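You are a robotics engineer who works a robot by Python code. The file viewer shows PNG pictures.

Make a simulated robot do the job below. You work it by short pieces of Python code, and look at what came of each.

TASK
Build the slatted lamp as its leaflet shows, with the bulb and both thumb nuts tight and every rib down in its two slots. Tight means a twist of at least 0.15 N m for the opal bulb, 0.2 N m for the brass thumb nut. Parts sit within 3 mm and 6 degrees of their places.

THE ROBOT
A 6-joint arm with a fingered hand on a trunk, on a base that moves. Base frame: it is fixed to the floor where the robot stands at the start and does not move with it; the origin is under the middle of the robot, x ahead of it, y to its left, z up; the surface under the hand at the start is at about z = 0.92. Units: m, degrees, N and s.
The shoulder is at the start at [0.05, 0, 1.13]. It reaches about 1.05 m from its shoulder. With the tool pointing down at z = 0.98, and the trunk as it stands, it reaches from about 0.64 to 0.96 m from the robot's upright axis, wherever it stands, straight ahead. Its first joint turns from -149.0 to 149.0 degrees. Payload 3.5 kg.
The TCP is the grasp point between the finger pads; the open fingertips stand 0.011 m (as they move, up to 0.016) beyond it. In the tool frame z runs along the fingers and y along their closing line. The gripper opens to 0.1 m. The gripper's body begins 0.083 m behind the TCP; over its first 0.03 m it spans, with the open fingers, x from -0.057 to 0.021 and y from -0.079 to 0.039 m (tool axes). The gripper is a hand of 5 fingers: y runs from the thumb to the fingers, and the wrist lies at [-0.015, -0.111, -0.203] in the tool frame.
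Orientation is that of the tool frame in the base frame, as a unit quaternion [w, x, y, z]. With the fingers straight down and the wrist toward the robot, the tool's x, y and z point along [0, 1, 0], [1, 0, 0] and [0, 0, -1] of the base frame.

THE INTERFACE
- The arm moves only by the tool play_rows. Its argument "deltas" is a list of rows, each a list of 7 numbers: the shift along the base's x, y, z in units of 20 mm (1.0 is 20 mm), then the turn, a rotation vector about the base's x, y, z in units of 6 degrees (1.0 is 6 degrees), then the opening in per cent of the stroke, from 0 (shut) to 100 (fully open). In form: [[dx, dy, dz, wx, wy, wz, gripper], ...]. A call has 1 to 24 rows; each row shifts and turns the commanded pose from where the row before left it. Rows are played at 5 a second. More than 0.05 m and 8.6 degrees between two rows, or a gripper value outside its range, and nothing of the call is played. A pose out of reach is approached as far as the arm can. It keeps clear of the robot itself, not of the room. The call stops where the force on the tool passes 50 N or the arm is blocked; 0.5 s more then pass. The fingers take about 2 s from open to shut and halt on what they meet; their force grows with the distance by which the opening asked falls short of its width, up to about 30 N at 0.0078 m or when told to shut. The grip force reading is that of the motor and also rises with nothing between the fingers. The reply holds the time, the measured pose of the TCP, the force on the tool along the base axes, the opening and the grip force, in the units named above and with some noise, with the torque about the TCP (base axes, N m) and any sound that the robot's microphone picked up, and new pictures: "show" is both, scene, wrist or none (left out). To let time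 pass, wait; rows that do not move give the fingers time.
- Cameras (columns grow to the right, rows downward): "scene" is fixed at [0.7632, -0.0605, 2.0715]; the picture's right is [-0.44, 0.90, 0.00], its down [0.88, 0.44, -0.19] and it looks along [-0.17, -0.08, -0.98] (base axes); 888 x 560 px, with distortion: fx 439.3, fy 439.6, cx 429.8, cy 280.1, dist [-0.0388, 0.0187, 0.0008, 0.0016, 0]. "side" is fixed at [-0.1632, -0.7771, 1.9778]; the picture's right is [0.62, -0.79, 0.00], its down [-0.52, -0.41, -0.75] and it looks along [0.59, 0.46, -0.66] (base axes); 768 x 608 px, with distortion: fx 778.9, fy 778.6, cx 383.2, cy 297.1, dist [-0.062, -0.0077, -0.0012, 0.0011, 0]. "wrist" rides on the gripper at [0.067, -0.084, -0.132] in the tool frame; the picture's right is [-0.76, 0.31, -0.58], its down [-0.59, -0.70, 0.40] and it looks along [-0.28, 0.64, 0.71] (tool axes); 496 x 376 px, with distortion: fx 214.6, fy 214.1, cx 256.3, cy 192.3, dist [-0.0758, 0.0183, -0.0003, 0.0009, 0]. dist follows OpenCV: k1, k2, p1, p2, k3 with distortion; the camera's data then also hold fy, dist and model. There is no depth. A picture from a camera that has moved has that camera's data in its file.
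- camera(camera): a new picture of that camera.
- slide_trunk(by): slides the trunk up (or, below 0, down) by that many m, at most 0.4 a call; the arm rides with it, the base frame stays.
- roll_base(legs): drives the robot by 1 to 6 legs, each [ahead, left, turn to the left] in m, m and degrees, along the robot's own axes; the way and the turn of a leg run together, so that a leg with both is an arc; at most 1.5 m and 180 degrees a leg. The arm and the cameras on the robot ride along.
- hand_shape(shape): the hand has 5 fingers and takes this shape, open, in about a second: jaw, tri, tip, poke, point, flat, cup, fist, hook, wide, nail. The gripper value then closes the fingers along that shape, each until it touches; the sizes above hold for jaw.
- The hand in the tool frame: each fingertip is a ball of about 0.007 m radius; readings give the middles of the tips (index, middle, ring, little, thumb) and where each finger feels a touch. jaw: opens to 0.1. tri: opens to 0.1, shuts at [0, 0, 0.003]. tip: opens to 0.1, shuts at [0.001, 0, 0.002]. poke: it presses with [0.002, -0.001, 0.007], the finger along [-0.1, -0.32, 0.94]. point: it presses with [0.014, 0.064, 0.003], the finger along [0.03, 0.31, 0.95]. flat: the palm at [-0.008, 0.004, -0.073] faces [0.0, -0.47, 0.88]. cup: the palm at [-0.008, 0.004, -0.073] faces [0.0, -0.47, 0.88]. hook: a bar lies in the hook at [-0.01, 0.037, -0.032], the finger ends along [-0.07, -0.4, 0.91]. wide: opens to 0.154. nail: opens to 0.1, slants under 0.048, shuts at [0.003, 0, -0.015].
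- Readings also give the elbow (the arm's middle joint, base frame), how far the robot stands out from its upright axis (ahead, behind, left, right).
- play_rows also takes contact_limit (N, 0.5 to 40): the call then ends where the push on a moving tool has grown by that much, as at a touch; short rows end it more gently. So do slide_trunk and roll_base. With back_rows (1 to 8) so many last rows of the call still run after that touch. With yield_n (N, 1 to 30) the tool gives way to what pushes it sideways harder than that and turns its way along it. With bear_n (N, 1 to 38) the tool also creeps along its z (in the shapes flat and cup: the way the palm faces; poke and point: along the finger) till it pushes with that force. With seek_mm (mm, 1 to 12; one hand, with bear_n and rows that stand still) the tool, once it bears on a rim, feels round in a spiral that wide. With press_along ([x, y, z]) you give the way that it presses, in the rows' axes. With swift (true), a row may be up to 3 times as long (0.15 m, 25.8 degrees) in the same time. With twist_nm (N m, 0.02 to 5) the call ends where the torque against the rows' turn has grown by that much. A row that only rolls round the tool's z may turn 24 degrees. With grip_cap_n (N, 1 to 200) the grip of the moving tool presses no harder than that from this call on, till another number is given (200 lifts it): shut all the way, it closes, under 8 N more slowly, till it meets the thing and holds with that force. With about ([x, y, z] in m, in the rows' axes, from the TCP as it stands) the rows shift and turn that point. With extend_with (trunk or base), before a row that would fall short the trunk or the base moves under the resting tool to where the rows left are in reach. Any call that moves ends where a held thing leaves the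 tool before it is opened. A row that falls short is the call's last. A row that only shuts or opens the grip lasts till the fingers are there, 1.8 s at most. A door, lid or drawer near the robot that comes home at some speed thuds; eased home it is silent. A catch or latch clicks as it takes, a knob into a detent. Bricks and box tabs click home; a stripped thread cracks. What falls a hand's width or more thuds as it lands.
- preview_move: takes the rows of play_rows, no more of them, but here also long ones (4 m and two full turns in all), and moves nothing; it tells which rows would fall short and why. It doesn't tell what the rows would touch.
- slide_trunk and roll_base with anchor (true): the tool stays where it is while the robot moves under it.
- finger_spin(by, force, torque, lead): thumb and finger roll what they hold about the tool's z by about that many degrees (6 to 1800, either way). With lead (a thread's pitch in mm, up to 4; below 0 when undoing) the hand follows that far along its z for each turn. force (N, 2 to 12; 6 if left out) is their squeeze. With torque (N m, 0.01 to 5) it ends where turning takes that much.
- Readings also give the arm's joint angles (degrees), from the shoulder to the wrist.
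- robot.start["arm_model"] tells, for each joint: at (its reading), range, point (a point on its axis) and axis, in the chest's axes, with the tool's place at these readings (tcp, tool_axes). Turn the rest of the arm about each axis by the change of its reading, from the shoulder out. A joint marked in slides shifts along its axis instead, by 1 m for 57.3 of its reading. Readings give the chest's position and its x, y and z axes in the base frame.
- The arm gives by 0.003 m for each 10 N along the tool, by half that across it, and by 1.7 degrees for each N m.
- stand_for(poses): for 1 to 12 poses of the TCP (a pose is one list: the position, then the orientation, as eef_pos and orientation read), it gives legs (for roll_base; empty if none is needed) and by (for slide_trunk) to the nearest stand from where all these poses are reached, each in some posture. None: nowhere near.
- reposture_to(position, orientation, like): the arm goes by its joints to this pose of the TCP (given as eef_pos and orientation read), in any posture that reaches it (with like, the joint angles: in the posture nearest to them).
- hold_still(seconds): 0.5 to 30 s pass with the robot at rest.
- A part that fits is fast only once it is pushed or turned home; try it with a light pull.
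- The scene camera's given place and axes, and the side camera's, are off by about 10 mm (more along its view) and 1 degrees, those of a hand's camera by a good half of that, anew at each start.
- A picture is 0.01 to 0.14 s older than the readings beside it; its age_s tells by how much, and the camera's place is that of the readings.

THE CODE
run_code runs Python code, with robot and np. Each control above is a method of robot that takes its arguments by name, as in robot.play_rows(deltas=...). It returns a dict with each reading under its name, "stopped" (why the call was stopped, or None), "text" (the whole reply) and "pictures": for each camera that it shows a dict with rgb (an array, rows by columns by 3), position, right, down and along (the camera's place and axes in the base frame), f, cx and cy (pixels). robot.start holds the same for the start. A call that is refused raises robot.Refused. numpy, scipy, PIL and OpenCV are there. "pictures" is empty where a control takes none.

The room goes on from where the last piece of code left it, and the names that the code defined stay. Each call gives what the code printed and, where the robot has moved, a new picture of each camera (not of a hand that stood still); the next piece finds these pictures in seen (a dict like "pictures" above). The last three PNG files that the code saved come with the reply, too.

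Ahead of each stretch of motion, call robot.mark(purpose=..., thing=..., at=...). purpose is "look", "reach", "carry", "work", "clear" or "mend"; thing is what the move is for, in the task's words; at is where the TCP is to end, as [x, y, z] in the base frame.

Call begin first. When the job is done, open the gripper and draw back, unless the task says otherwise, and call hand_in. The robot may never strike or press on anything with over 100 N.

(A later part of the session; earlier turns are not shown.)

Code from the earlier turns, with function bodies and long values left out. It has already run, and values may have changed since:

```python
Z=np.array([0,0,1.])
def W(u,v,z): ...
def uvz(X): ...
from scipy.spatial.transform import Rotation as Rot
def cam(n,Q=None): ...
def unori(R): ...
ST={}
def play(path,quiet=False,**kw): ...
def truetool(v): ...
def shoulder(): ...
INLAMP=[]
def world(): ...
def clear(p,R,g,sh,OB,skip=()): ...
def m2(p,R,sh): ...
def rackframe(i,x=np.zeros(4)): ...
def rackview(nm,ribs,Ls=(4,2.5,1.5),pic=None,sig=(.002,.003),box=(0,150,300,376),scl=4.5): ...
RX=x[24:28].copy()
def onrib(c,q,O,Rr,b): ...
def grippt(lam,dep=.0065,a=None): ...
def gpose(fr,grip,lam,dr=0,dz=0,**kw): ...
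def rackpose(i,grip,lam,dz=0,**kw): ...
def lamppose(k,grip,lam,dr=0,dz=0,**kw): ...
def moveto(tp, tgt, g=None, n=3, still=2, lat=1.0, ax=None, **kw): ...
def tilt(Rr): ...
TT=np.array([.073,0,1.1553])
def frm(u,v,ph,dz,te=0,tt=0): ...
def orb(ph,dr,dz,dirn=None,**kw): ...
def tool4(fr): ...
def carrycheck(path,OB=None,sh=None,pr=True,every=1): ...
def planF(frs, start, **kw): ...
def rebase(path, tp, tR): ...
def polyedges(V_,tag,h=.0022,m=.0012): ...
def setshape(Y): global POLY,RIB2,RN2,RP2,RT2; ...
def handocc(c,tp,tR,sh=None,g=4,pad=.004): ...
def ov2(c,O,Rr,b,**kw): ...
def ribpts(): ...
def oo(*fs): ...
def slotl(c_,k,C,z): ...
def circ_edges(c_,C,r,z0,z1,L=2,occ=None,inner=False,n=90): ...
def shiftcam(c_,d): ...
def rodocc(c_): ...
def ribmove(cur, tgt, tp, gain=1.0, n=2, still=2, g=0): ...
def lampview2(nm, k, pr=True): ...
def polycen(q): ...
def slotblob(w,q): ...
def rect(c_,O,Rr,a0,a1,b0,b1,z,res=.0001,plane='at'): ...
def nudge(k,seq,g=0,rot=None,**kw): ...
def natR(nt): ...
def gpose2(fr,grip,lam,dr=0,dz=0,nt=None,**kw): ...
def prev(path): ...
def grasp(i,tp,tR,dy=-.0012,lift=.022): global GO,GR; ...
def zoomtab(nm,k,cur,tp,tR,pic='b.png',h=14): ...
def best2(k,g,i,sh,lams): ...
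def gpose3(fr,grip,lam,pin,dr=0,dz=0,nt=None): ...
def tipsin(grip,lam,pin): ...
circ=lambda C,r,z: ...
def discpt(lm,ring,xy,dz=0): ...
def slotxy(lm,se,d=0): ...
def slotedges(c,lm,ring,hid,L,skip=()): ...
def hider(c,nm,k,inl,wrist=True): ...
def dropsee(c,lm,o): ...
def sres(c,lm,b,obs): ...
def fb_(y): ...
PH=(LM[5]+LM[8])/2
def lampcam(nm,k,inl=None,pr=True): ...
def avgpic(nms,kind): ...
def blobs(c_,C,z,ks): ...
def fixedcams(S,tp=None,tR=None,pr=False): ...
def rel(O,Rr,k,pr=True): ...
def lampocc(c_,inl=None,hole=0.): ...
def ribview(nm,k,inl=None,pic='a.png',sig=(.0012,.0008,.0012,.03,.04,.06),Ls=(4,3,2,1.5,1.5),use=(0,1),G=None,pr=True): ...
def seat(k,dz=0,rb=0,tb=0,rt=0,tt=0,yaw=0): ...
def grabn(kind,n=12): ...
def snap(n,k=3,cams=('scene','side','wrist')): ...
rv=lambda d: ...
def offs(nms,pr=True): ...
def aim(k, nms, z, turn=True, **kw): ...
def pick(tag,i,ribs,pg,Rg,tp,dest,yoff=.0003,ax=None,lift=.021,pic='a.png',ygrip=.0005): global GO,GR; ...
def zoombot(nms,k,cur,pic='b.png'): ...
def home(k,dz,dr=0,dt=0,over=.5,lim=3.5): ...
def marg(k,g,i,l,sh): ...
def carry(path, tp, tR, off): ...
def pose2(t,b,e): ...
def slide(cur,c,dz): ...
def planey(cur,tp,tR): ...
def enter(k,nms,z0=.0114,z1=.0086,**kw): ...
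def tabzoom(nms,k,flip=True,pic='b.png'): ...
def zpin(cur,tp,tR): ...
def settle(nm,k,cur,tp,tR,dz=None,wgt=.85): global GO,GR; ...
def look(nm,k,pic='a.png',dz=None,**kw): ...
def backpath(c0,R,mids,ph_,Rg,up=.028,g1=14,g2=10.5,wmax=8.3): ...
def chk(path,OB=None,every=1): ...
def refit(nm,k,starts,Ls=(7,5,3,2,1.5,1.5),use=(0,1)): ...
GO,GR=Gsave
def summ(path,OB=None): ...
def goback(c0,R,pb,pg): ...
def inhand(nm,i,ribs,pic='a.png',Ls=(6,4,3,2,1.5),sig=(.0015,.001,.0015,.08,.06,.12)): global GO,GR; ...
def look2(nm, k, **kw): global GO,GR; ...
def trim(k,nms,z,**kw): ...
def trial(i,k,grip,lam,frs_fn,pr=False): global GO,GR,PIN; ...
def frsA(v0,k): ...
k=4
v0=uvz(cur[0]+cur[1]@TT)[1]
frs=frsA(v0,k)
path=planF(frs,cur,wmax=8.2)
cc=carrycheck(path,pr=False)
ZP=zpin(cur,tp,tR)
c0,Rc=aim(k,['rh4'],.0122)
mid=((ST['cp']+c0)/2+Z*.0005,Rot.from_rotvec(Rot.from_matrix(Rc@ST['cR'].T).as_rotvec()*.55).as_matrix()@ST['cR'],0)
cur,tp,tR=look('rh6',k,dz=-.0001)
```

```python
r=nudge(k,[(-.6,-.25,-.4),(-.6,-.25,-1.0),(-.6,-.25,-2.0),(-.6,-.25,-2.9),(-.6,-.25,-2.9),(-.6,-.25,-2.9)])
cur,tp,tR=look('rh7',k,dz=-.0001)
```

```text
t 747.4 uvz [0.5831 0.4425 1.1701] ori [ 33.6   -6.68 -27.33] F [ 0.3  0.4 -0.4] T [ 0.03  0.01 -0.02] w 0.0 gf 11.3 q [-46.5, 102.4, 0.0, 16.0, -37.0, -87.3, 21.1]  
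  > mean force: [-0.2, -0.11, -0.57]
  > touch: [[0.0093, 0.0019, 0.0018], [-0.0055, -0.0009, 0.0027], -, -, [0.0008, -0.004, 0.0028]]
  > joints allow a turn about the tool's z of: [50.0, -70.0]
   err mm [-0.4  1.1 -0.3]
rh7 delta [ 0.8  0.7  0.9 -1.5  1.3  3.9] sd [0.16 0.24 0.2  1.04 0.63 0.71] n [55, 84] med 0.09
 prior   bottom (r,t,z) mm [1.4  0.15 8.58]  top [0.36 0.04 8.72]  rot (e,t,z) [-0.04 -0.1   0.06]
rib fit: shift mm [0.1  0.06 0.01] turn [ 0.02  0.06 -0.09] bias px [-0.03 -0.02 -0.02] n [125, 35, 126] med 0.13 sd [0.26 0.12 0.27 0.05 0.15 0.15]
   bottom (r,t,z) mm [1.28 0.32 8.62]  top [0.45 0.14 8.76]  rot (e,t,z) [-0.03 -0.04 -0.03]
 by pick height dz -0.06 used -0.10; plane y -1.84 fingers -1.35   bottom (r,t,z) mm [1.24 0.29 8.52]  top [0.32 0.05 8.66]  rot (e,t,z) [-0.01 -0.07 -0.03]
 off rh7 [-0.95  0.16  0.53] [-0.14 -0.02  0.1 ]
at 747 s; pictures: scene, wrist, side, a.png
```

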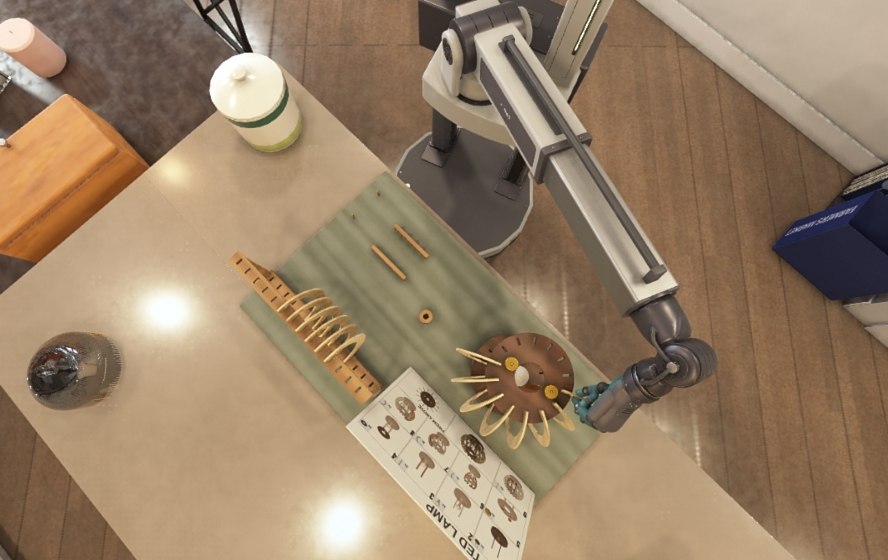

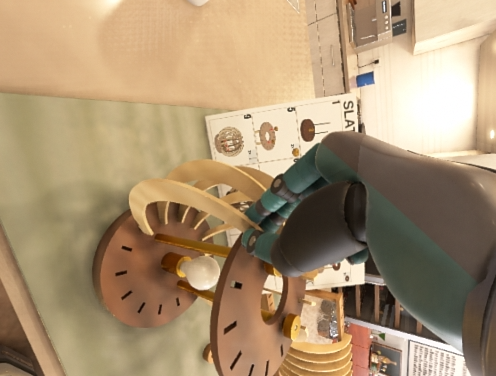

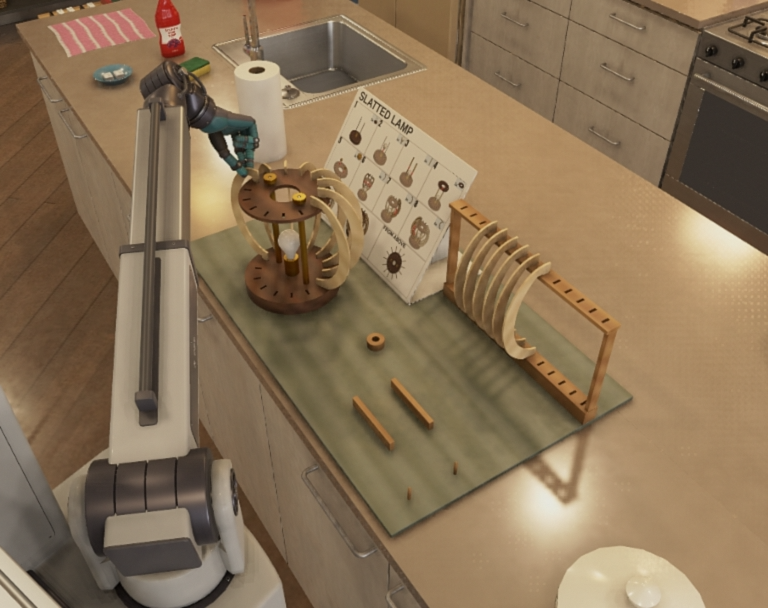

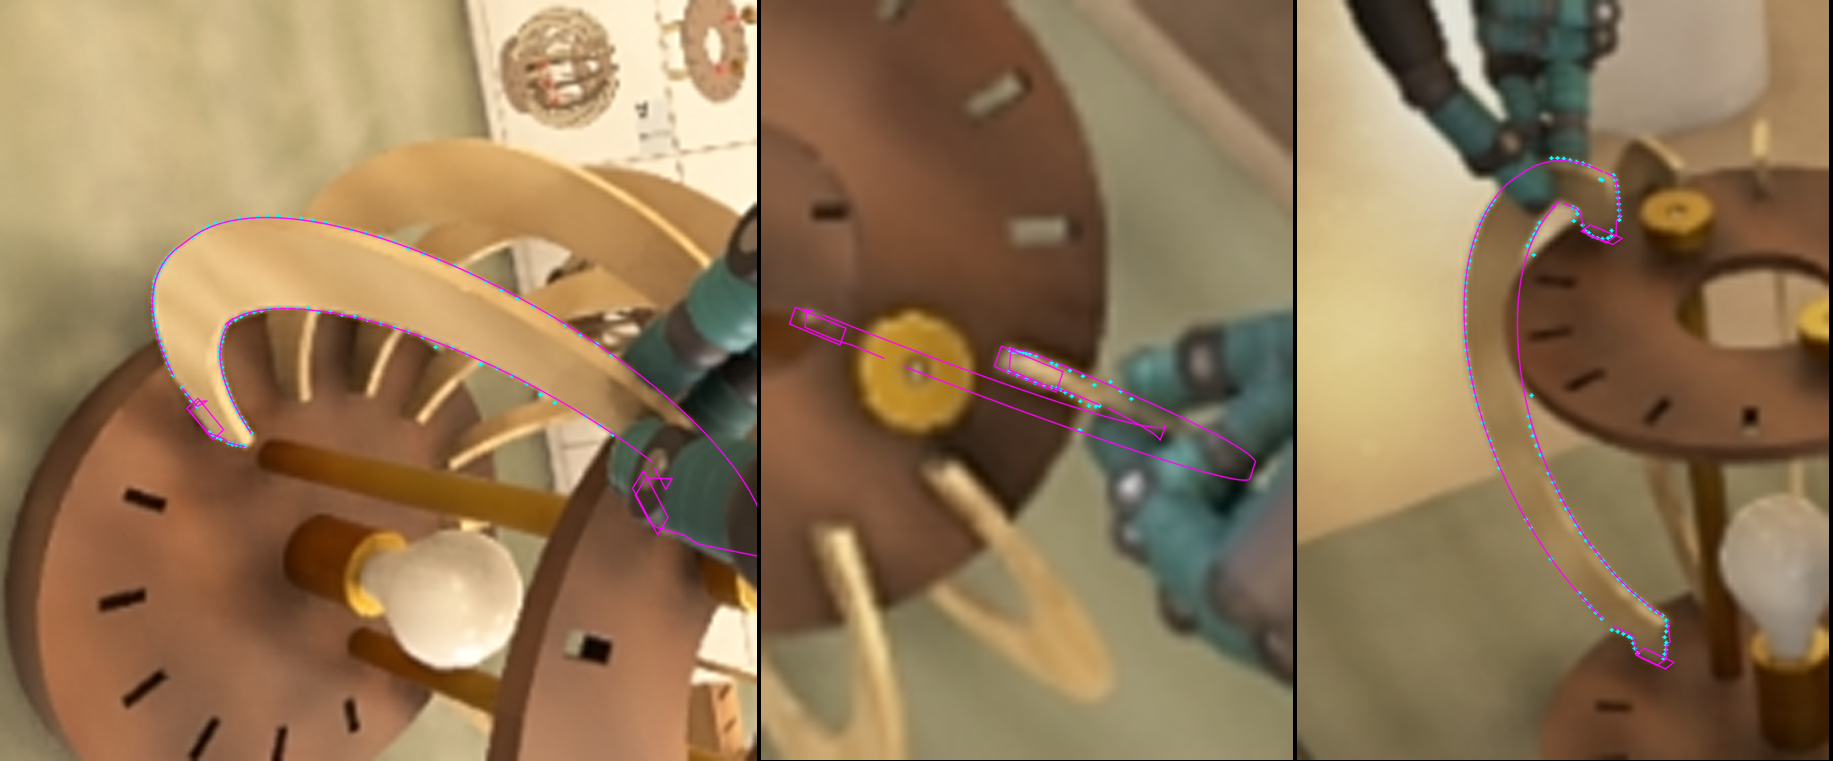

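```python
r=home(k,8.6,-.2,-.1,over=.3)
cur,tp,tR=look('rh8',k,dz=-.0001)
```

```text
t 748.7 uvz [0.5821 0.4427 1.1617] ori [ 33.6   -6.68 -27.33] F [0.4 0.8 2. ] T [-0.    0.01 -0.02] w 0.0 gf 12.0 q [-46.5, 101.8, 0.0, 15.9, -37.1, -86.7, 21.4]  
  > mean force: [-0.47, -0.11, 2.2]
  > touch: [[0.0104, 0.0018, 0.002], [-0.0058, -0.001, 0.0024], -, -, [0.001, -0.0036, 0.0027]]
  > joints allow a turn about the tool's z of: [50.0, -70.0]
   err mm [-1.6  1.5  0.2]
rh8 delta [-0.1  0.2  0.2 -2.2  1.4  4.3] sd [0.16 0.22 0.2  1.   0.55 0.79] n [48, 84] med 0.08
 prior   bottom (r,t,z) mm [0.82 0.24 0.45]  top [-0.15  0.09  0.59]  rot (e,t,z) [-0.03 -0.08 -0.03]
rib fit: shift mm [ 0.06  0.07 -0.14] turn [-0.04 -0.01 -0.03] bias px [-0.04 -0.    0.01] n [123, 28, 103] med 0.11 sd [0.34 0.13 0.3  0.05 0.18 0.15]
   bottom (r,t,z) mm [0.91 0.18 0.31]  top [-0.08  0.16  0.45]  rot (e,t,z) [-0.07 -0.09 -0.06]
 by pick height dz 0.19 used -0.10; plane y -1.82 fingers -1.30   bottom (r,t,z) mm [0.87 0.15 0.21]  top [-0.21  0.08  0.35]  rot (e,t,z) [-0.05 -0.11 -0.06]
 off rh8 [-0.97 -0.15  1.37] [-0.11 -0.03  0.1 ]
at 749 s; pictures: scene, wrist, side, a.png
```

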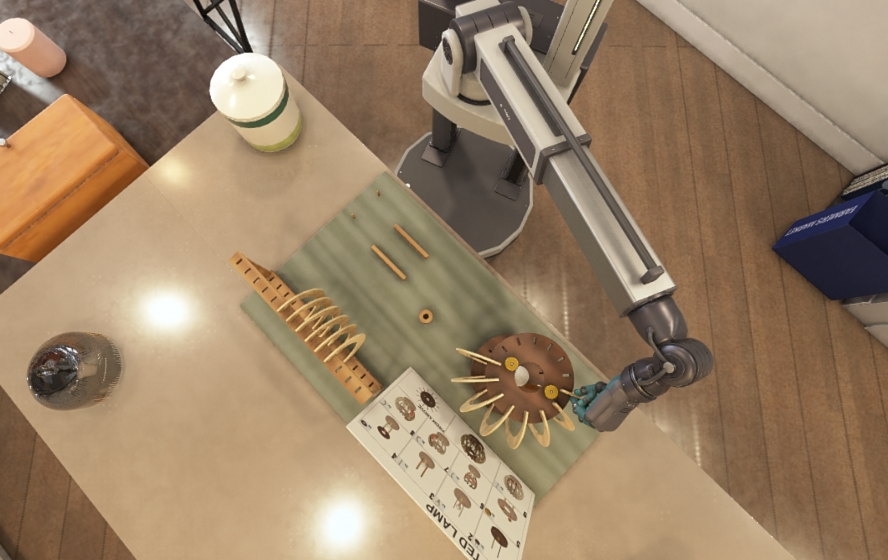

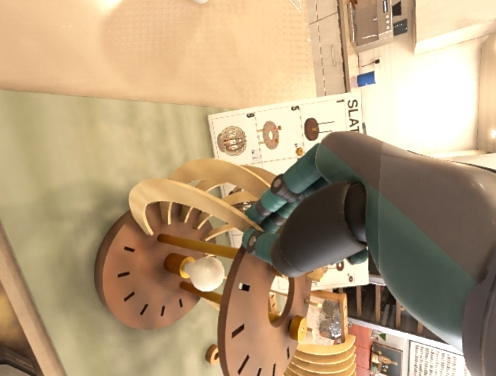

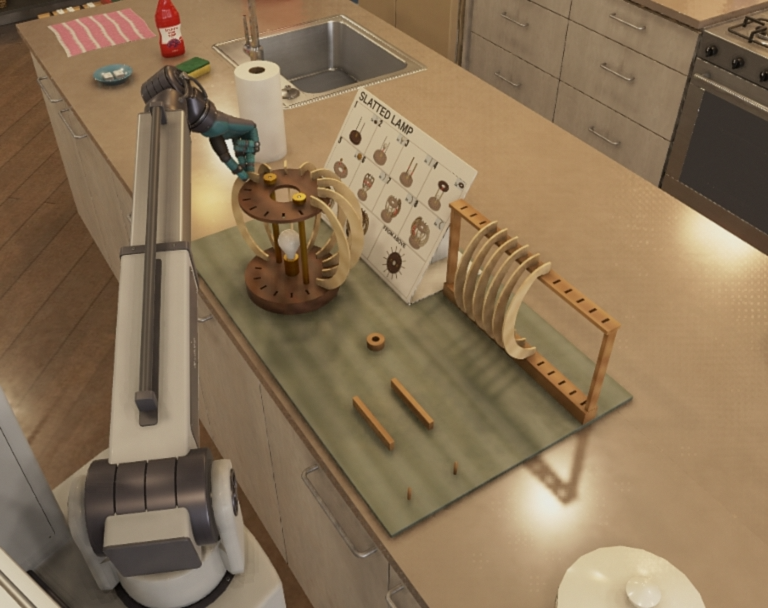

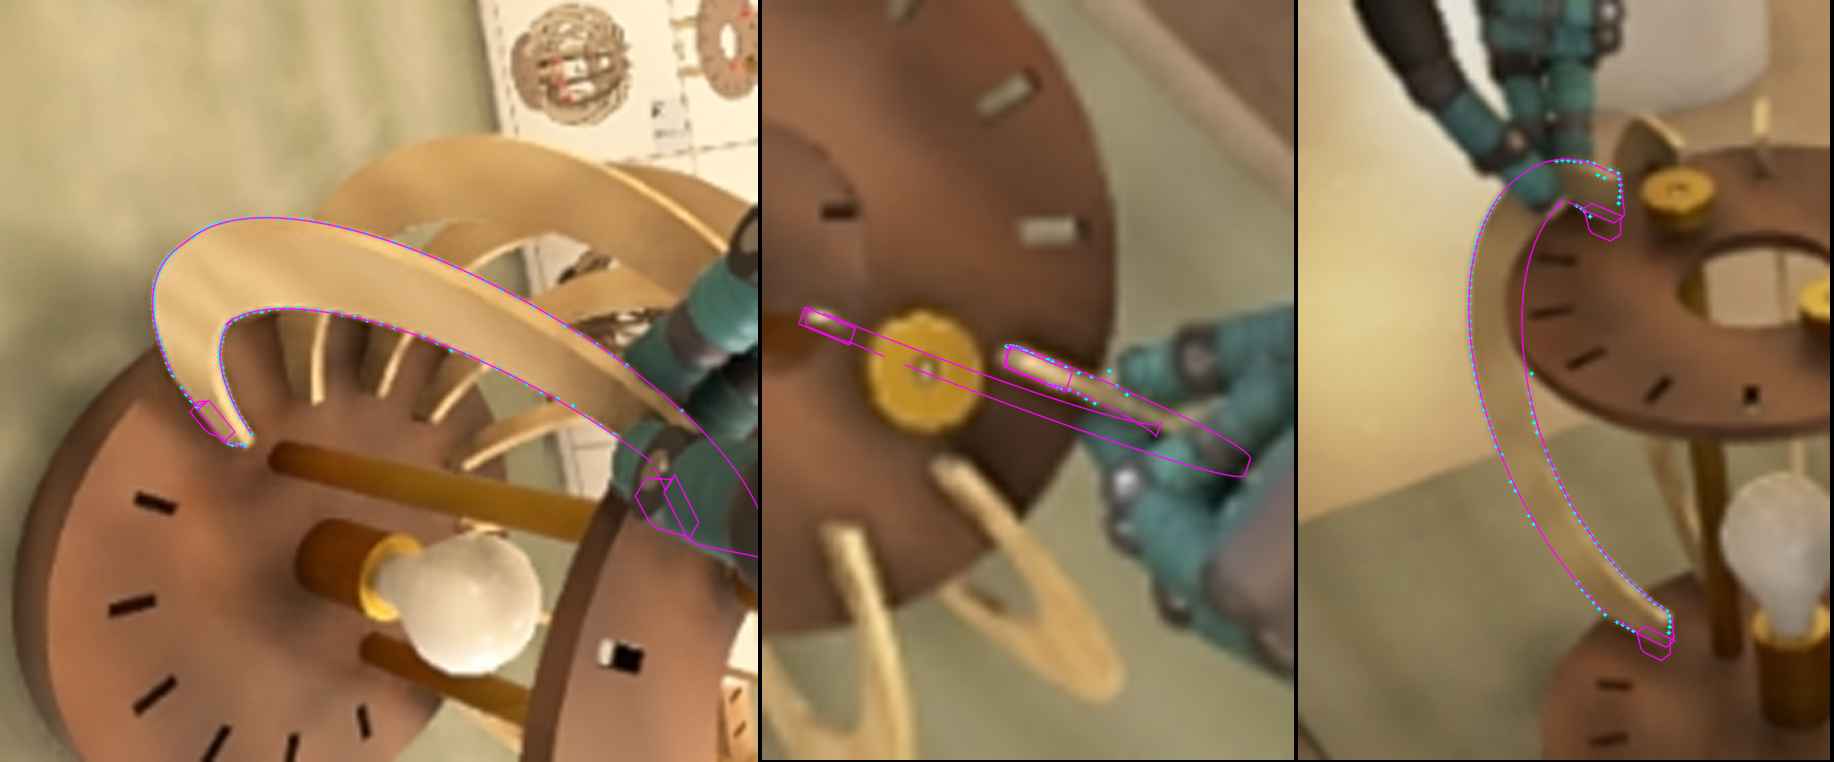

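```python
INLAMP.append(4); c0,R=ST['cp'].copy()+Z*.0009,ST['cR'].copy()
def frsA(v0,k):
    phi=PH+k*360/14
    f=[frm(.83,v0,180,.024),frm(.775,v0+.005,180,.029),frm(.67,.125+(v0-.07)*.4,184,.03),frm(.585,.24,187,.028)]
    if phi<175: f+=[orb(192,.014,.025,183)]
    if phi<150: f+=[orb(162,.012,.024,160)]
    f+=[orb(phi+8,.008,.021,phi+(7 if phi<170 else 1)),orb(phi+1,.002,.018),seat(k,.0132)]
    return f
trial(10,5,'A',29,frsA)
lam=29; PIN_next=grippt(lam); pg,Rg=gpose2(rackframe(10,RX),'A',lam); ph_=pg-Rg[:,2]*.028
pb=backpath(c0,R,[((.615,.38,1.215),(45,-5,-28),13),((.72,.21,1.215),(72,-3,-29),11),((.80,.08,1.203),(91,-2,-29),10.5)],ph_,Rg)
chk(pb); mm,cl=summ(pb)
```

```text
10 5 A 29 pick [ 97.  -2. -29.] [ 19. 165.] n 20 (array([10.1, 11.9]), (0.0022238217266291683, 'rib', 'lamp'), (0.014047746977340413, 'thumb', 'lamp')) end [ 56.  -2. -29.] [ 34. 150.]
0 [0.581 0.449 1.187] [ 34.  -7. -27.] [27. 45.] [(13, 'thumb', 'lampribs'), (15, 'index', 'lampribs')]
1 [0.596 0.419 1.209] [ 39.  -6. -28.] [30. 72.] [(27, 'index', 'lampribs'), (27, 'thumb', 'lampribs')]
2 [0.615 0.38  1.215] [ 45.  -5. -28.] [ 31. 109.] [(35, 'index', 'nuts'), (39, 'thumb', 'nuts')]
3 [0.636 0.343 1.215] [ 51.  -4. -28.] [ 30. 142.] [(39, 'thumb', 'nuts'), (45, 'index', 'lampribs')]
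4 [0.659 0.306 1.215] [ 57.  -4. -29.] [ 30. 163.] [(31, 'index', 'lampribs'), (33, 'thumb', 'lampribs')]
5 [0.682 0.27  1.215] [ 63.  -4. -29.] [ 29. 142.] [(35, 'index', 'lampribs'), (42, 'thumb', 'lampribs')]
6 [0.705 0.233 1.215] [ 68.  -3. -29.] [ 29. 128.] [(55, 'index', 'lampribs'), (66, 'thumb', 'lampribs')]
7 [0.728 0.197 1.215] [ 74.  -3. -29.] [ 29. 120.] [(83, 'index', 'lampribs'), (97, 'thumb', 'lampribs')]
8 [0.75  0.16  1.213] [ 79.  -3. -29.] [ 25. 117.] [(108, 'index', 'rackframe'), (111, 'thumb', 'rackframe')]
9 [0.772 0.123 1.209] [ 85.  -2. -29.] [ 17. 121.] [(86, 'index', 'rackframe'), (89, 'thumb', 'rackframe')]
10 [0.795 0.087 1.204] [ 90.  -2. -29.] [ 14. 132.] [(56, 'thumb', 'ribs'), (66, 'index', 'rackframe')]
11 [0.821 0.054 1.193] [ 95.  -2. -29.] [ 14. 150.] [(24, 'thumb', 'ribs'), (31, 'index', 'ribs')]
12 [0.831 0.042 1.187] [ 97.  -2. -29.] [ 16. 159.] [(16, 'index', 'ribs'), (16, 'thumb', 'ribs')]
13 [14.  44.7] (0.012623259915018857, 'thumb', 'lampribs')
at 749 s; pictures: none, as the robot has not moved
```

```python
r=goback(c0,R,pb,pg); PIN=PIN_next
snap('ri1'); rackview('ri1',[7,8,9,10],Ls=(6,4,2.5,1.5)); tp,tR=truetool('ri1'); e=Rg.T@(pg-tp)*1e3; print(e.round(1),np.degrees(Rot.from_matrix(Rg.T@tR).as_rotvec()).round(1))
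```

```text
t 751.1 uvz [0.5801 0.4483 1.1868] ori [ 33.6   -6.68 -27.33] F [-0.3  1.4 -0.2] T [-0.03 -0.01 -0.01] w 0.0126 gf 0.0 q [-46.9, 103.5, 0.0, 16.5, -37.1, -88.4, 20.7]  
  > joints allow a turn about the tool's z of: [40.0, -70.0]
   err mm [-1.  -0.3 -0.2]
t 754.0 uvz [0.8295 0.0417 1.1873] ori [ 96.8   -1.46 -29.16] F [-0.3  0.2 -0.2] T [-0.01 -0.    0.01] w 0.0098 gf 0.1 q [6.2, 105.3, 0.0, 9.0, 33.7, -75.4, -93.2]  
  > mean force: [0.36, 0.02, -0.24]
  > joints allow a turn about the tool's z of: [240.0, -100.0]
   err mm [-1.7  0.   0.3]
ri1 delta [ 1.4  0.5  0.2 -3.2 -0.2 -1.9] n 498 med |res| 0.11
[ 1.2  0.6 28.3] [-0.2  0.1  0.5]
at 754 s; pictures: scene, wrist, side
```

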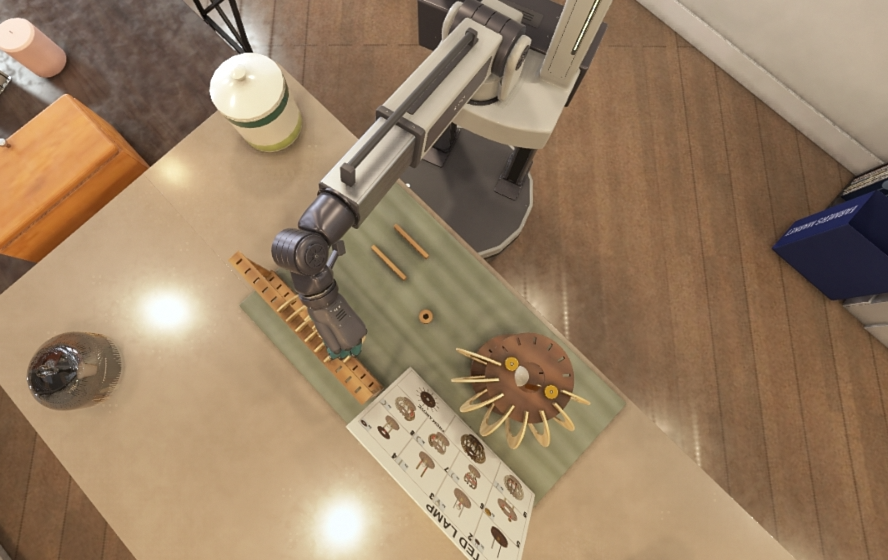

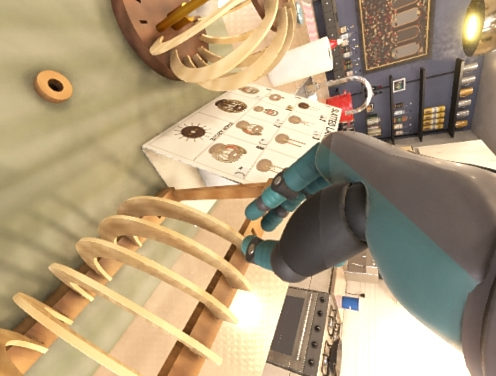

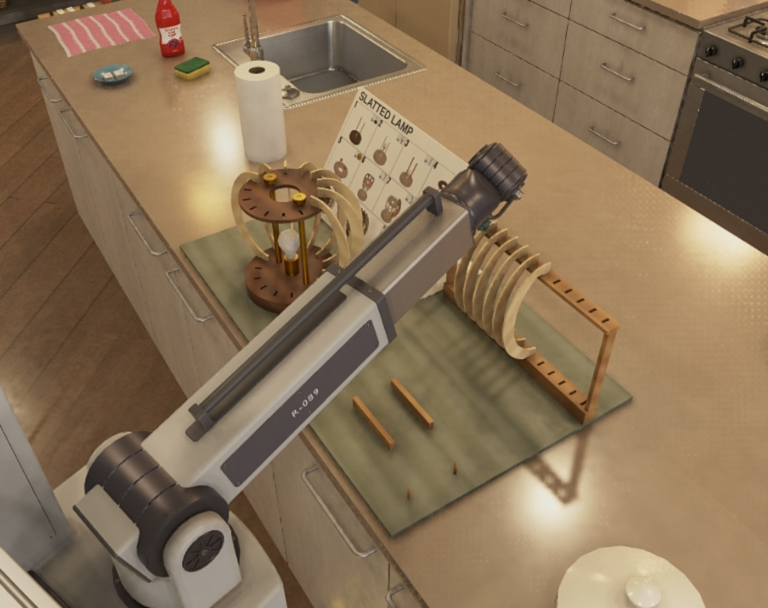

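```python
k=5
O_,R_=seat(k); dest=O_+R_@[PIN[0],0,PIN[1]]
res=pick('ri',10,[7,8,9,10],pg,Rg,tp,dest)
if res: cur,tp,tR=res; ZP=zpin(cur,tp,tR); print(ZP,PIN)
```

```text
t 755.1 uvz [0.8395 0.0421 1.1621] ori [ 97.15  -1.42 -29.26] F [ 0.1 -0.4  0. ] T [ 0.03  0.01 -0.01] w 0.0098 gf 0.0 q [6.3, 102.8, 0.0, 9.3, 34.4, -73.6, -95.2]  
  > mean force: [0.05, 0.47, -0.47]
  > joints allow a turn about the tool's z of: [240.0, -100.0]
   err mm [-4.3 -1.2  0.4]
ri2 delta [ 1.4  0.6 -0.6 -1.   0.3 -1.4] n 456 med |res| 0.12
left to go (tool xyz) mm [-1.7 -0.8  0.3]
t 756.4 uvz [0.844  0.0409 1.1626] ori [ 97.15  -1.42 -29.26] F [ 0.  -1.3  0.5] T [ 0.03 -0.01 -0.04] w 0.001 gf 12.5 q [6.5, 102.8, 0.0, 9.4, 34.4, -73.7, -95.2]  
  > mean force: [0.19, -0.26, 0.24]
  > touch: [[0.0095, 0.0014, 0.0016], [-0.009, 0.0, 0.0024], -, -, [-0.0012, -0.0026, 0.0025]]
  > joints allow a turn about the tool's z of: [240.0, -100.0]
   err mm [-1.5 -1.3  0.3]
t 757.5 uvz [0.8447 0.0422 1.1836] ori [ 97.28  -1.47 -29.15] F [ 0.5 -0.2 -0.1] T [ 0.   -0.01  0.03] w 0.001 gf 12.7 q [6.4, 104.6, 0.0, 9.7, 34.1, -75.2, -94.2]  
  > mean force: [-0.1, -0.12, -0.2]
  > touch: [[0.0092, 0.0022, 0.0018], [-0.0091, 0.0005, 0.0034], -, -, [-0.0008, -0.0028, 0.0029]]
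  > joints allow a turn about the tool's z of: [240.0, -100.0]
   err mm [-0.8 -0.   0.3]
[[0.0083, 0.007, 0.0022], [-0.0099, 0.0054, 0.0034], [-0.0225, -0.0196, -0.0541], [-0.0319, -0.0162, -0.0624], [0.0, -0.0091, 0.002]]
ri3 delta [ 1.9 -1.1 -0.  -1.   1.1 -0.4] n 400 med |res| 0.12
  59.6 (0, 0, 7) [0.6 1.8 3.2] [ 1.   0.2 -1.9]
  59.3 (0, 0, 0) [0.6 1.8 3.1] [ 0.9  0.1 -2. ]
  59.2 (0, 0, -7) [0.6 1.8 3.1] [ 0.8 -0.  -2.1]
  48.8 (4, 0, 7) [1.5 3.  1.3] [ 3.2  0.7 -3.6]
  44.2 (-4, 0, 7) [-2.7  2.4  7. ] [-0.1  0.  -0. ]
normal [ 0.065 -0.998 -0.024] pin in tool [1.8 0.5 4.2] top tab [0.8697 0.0438 1.1752] bottom [0.8759 0.0418 0.9815]
1.161785599537313 [0.097  1.1599]
at 758 s; pictures: scene, wrist, side, a.png
```

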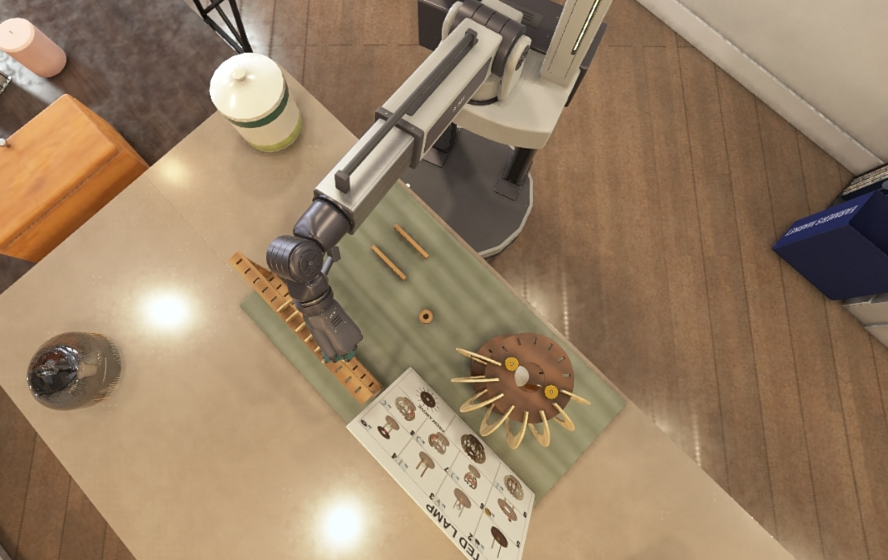

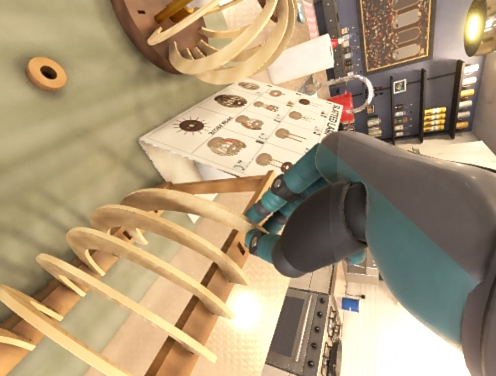

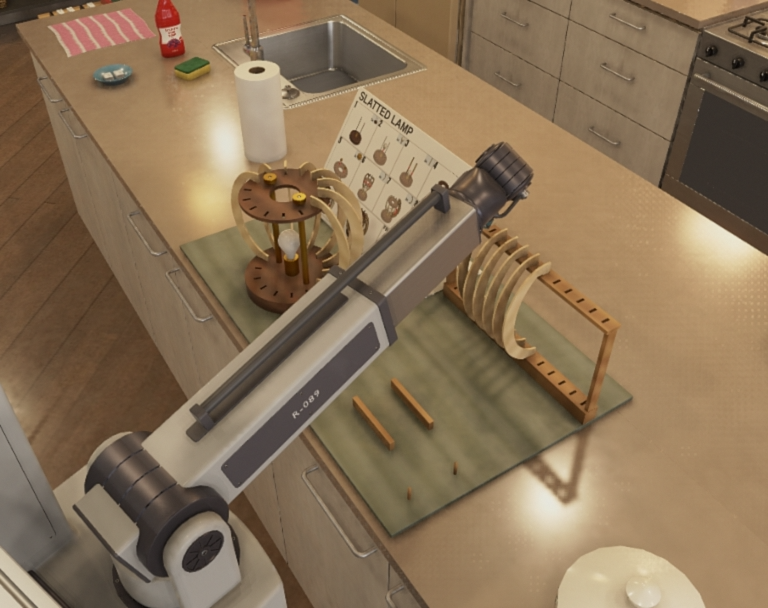

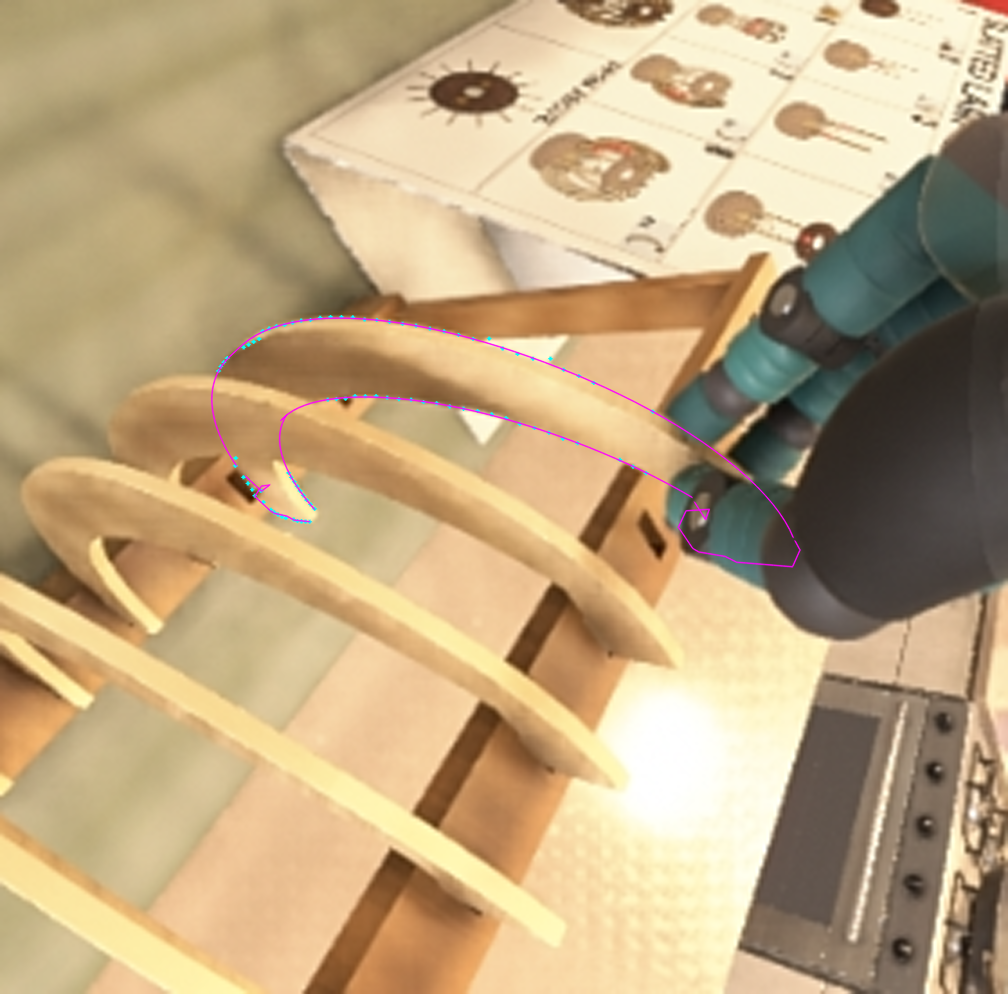

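```python
def setz(nm,cur,tp,tR,zp):
    global GO,GR
    c=cam(nm); z0=zpin(cur,tp,tR); z1=zpin(slide(cur,c,.001),tp,tR); cur=slide(cur,c,(zp-z0)/(z1-z0)*.001); GO,GR=tR.T@(cur[0]-tp),tR.T@cur[1]
    print('pin in tool',((GO+GR@[PIN[0],0,PIN[1]])*1e3).round(1),GR[:,1].round(3)); return cur
sv=(cur,GO.copy(),GR.copy())
# shift only (the turn stays): pinch point where it was taken
pin=np.array([PIN[0],0,PIN[1]]); d=tp+tR@[.0003,-.0008,.003]-(cur[0]+cur[1]@pin); cur=(cur[0]+d,cur[1]); GO=tR.T@(cur[0]-tp); ZP=1.1599
phi=PH+k*360/14; v0=uvz(cur[0]+cur[1]@TT)[1]
frs=frsA(v0,k)
path=planF(frs,cur,wmax=8.2); cc=carrycheck(path,pr=False); print(len(path),cc)
if cc[0].min()>4 and cc[1][0]>.0015:
    r=carry(path,tp,tR,W(-.8,-.2,.7)*1e-3)
    if r and not r['stopped']: cur,tp,tR=look2('ri4',k)
```

```text
20 (array([ 9.5, 12.6]), (0.002223821726628915, 'rib', 'lamp'), (0.014070767501049599, 'thumb', 'lamp'))
t 762.2 uvz [0.5443 0.4187 1.1751] ori [ 51.58  -0.36 -27.77] F [-0.6  0.2 -0.3] T [0.01 0.   0.03] w 0.0 gf 12.3 q [-47.6, 103.7, 0.0, 10.5, -32.6, -72.7, 6.7]  
  > mean force: [0.12, -0.07, -0.03]
  > touch: [[0.0084, 0.002, 0.0022], [-0.0101, 0.0016, 0.0022], -, -, [-0.0012, -0.0032, 0.0027]]
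  > joints allow a turn about the tool's z of: [90.0, -60.0]
   err mm [-1.3  0.5 -0. ]
[(109, [0.5, -0.2, 1.9]), (108, [0.5, -0.2, 1.9]), (47, [-3.2, 1.1, 5.8]), (109, [0.5, -0.2, 1.9]), (108, [0.5, -0.2, 1.9])]
ri4 delta [ 0.3  0.5  1.4 -2.4  4.5  5.8] sd [0.19 0.27 0.29 1.23 0.68 0.84] n [52, 70] med 0.10
 prior   bottom (r,t,z) mm [ 0.19  0.54 13.6 ]  top [ 0.51 -1.11 13.73]  rot (e,t,z) [0.51 0.3  1.9 ]
rib fit: shift mm [-0.64 -0.01  0.75] turn [ 0.07 -0.44  0.13] bias px [-0.01  0.16  0.06] n [130, 46, 162] med 0.09 sd [0.24 0.15 0.26 0.05 0.13 0.16]
   bottom (r,t,z) mm [ 1.15  0.75 14.16]  top [-0.03 -1.18 14.29]  rot (e,t,z) [ 0.59 -0.14  2.02]
 by pick height dz -1.02 used -0.87; plane y 0.23 fingers -0.65   bottom (r,t,z) mm [ 0.77  0.5  13.3 ]  top [-1.3  -2.04 13.42]  rot (e,t,z) [ 0.76 -0.41  2.02]
 off ri4 [-0.13 -0.4   0.74] [-0.16 -0.18  0.03]
at 762 s; pictures: scene, wrist, side, a.png
```

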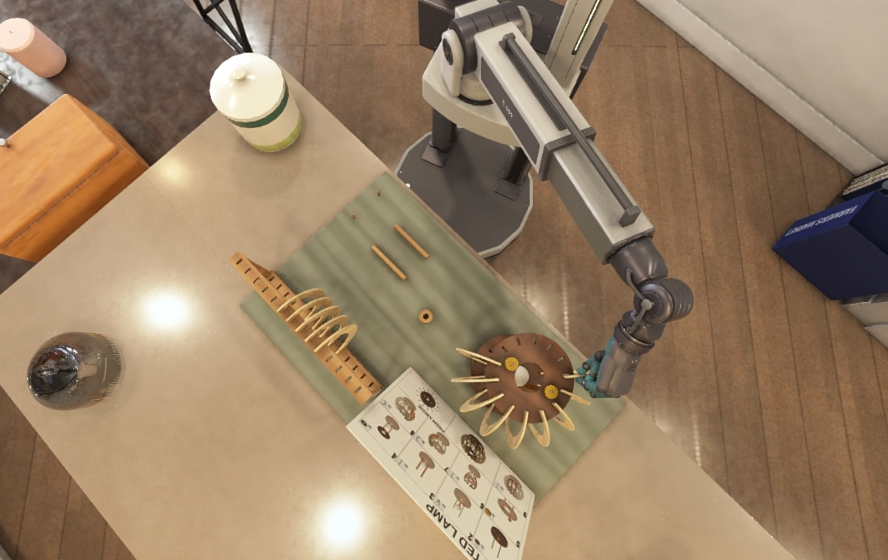

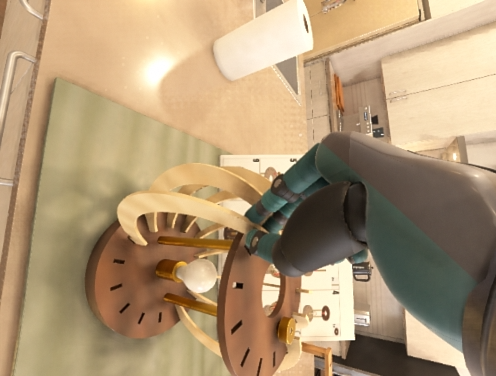

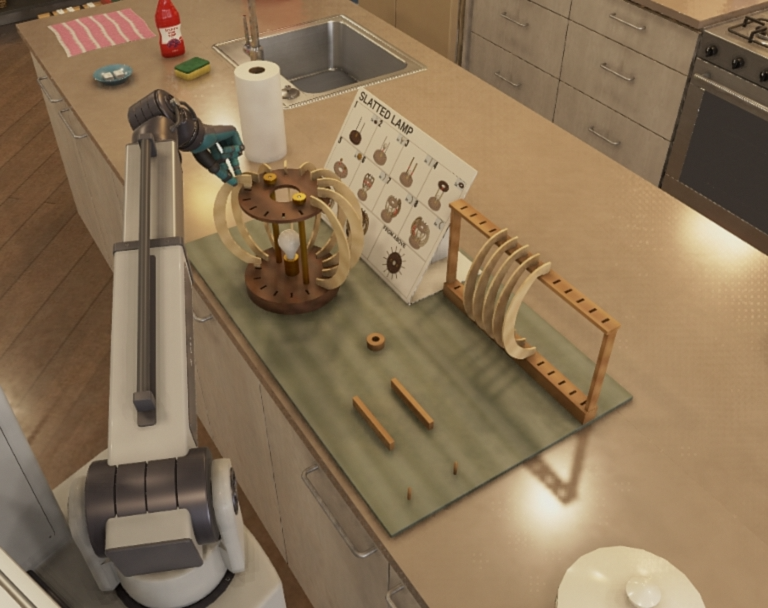

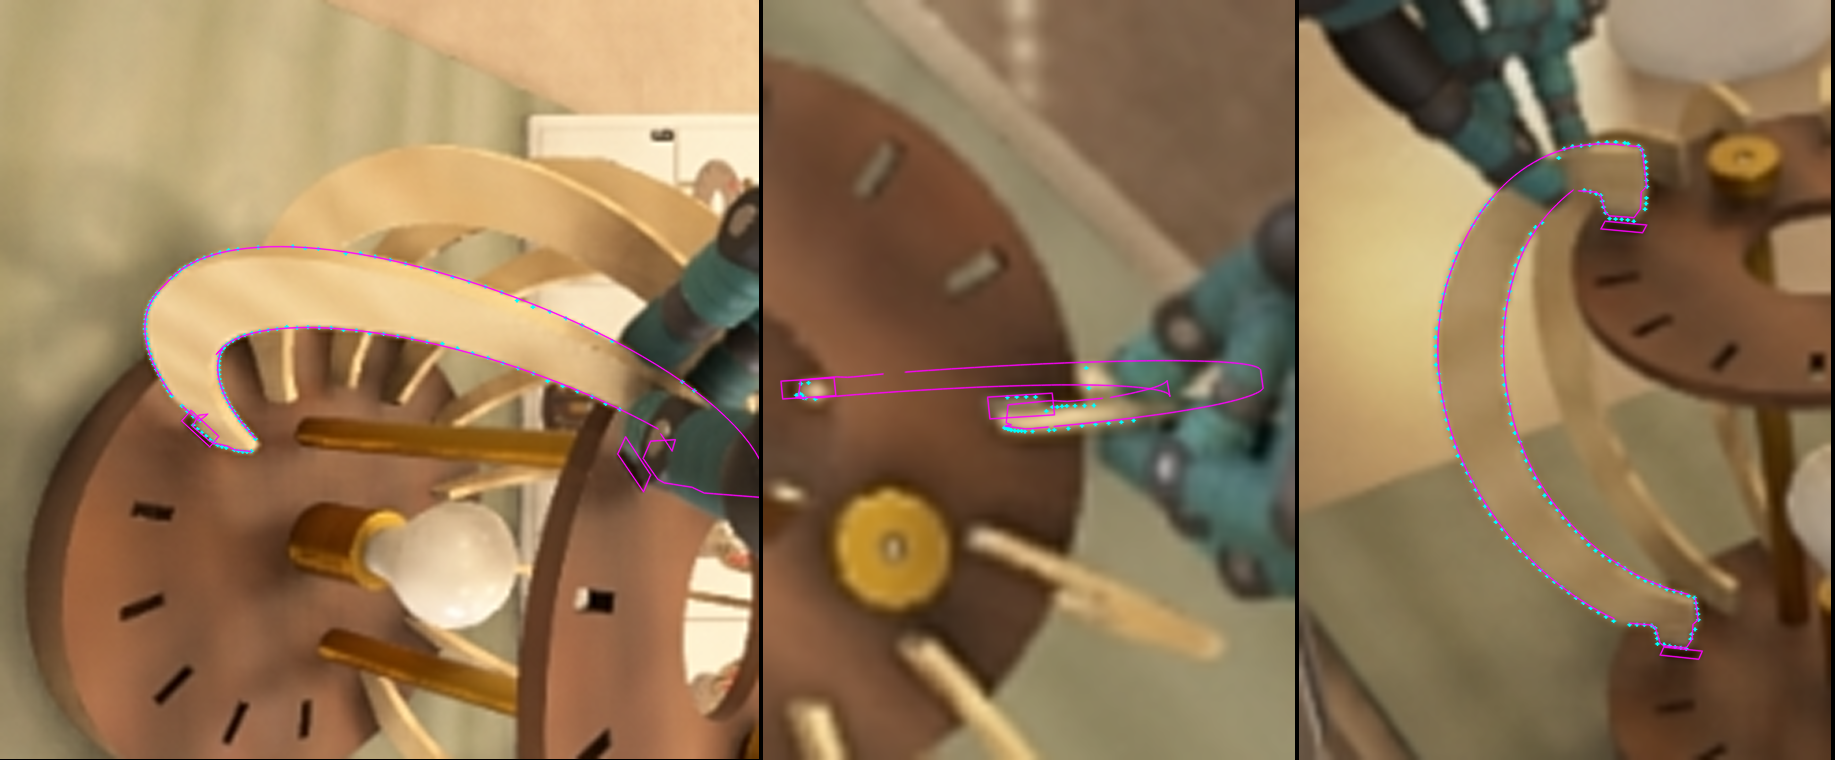

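```python
cur,tp,tR=ribview('ri4',k,pic=None); cur=settle('ri4',k,cur,tp,tR,dz=-.0001); ZP=zpin(cur,tp,tR); print(ZP)
r=trim(k,['ri4','rh6','rh4'],.0116,rb=.5)
cur,tp,tR=look('ri5',k,dz=-.0001)
```

```text
ri4 delta [ 0.3  0.5  1.4 -2.4  4.5  5.8] sd [0.19 0.27 0.29 1.23 0.68 0.84] n [52, 70] med 0.10
 prior   bottom (r,t,z) mm [ 0.77  0.5  13.3 ]  top [-1.3  -2.04 13.42]  rot (e,t,z) [ 0.76 -0.41  2.02]
rib fit: shift mm [1.28 0.84 0.76] turn [-0.16  0.22 -0.01] bias px [-0.01  0.15  0.06] n [130, 46, 162] med 0.09 sd [0.24 0.16 0.26 0.05 0.13 0.17]
   bottom (r,t,z) mm [ 1.22  0.76 14.17]  top [-0.11 -1.2  14.3 ]  rot (e,t,z) [ 0.6  -0.19  2.  ]
 by pick height dz -1.05 used -0.10; plane y -0.51 fingers -0.65   bottom (r,t,z) mm [ 1.18  0.73 14.07]  top [-0.25 -1.3  14.2 ]  rot (e,t,z) [ 0.62 -0.22  2.  ]
1.1590671974591154
 off ri4 [-0.13 -0.4   0.74] [-0.16 -0.18  0.03]
 off rh6 [-0.78 -0.06  0.81] [-0.1   0.02  0.16]
 off rh4 [-0.97 -0.79  0.91] [-0.22 -0.07  0.1 ]
move [-0.04  0.25 -2.66] [-0.66  0.36 -2.08]
t 763.0 uvz [0.5443 0.417  1.1715] ori [ 49.17   0.61 -27.95] F [-0.3 -0.3 -0.8] T [-0.01 -0.03 -0.02] w 0.0 gf 11.6 q [-48.0, 103.3, 0.0, 10.6, -34.3, -72.9, 9.3]  
  > mean force: [-0.19, 0.1, 0.07]
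  > touch: [[0.0079, 0.0006, 0.0018], [-0.0105, 0.0012, 0.0031], -, -, [-0.0008, -0.0039, 0.0033]]
  > joints allow a turn about the tool's z of: [90.0, -60.0]
   err mm [-1.3 -1.  -1. ]
ri5 delta [ 2.2  1.5 -0.  -1.6  2.   2.3] sd [0.19 0.27 0.29 1.19 0.71 0.85] n [49, 70] med 0.10
 prior   bottom (r,t,z) mm [ 1.25 -1.29 11.06]  top [ 0.11 -0.29 11.2 ]  rot (e,t,z) [-0.28 -0.12 -0.09]
rib fit: shift mm [-0.11  0.45  0.33] turn [ 0.83 -0.71  3.47] bias px [-0.04  0.36  0.02] n [127, 41, 159] med 0.09 sd [0.23 0.15 0.24 0.05 0.13 0.16]
   bottom (r,t,z) mm [ 3.67  0.78 11.11]  top [ 0.21 -1.09 11.22]  rot (e,t,z) [ 0.55 -0.82  3.38]
 by pick height dz -0.36 used -0.10; plane y -0.85 fingers -0.70   bottom (r,t,z) mm [ 3.63  0.75 11.02]  top [ 0.05 -1.19 11.12]  rot (e,t,z) [ 0.57 -0.86  3.38]
 off ri5 [-0.51 -0.19  0.37] [ 0.18 -0.13  0.01]
at 763 s; pictures: scene, wrist, side, a.png
```

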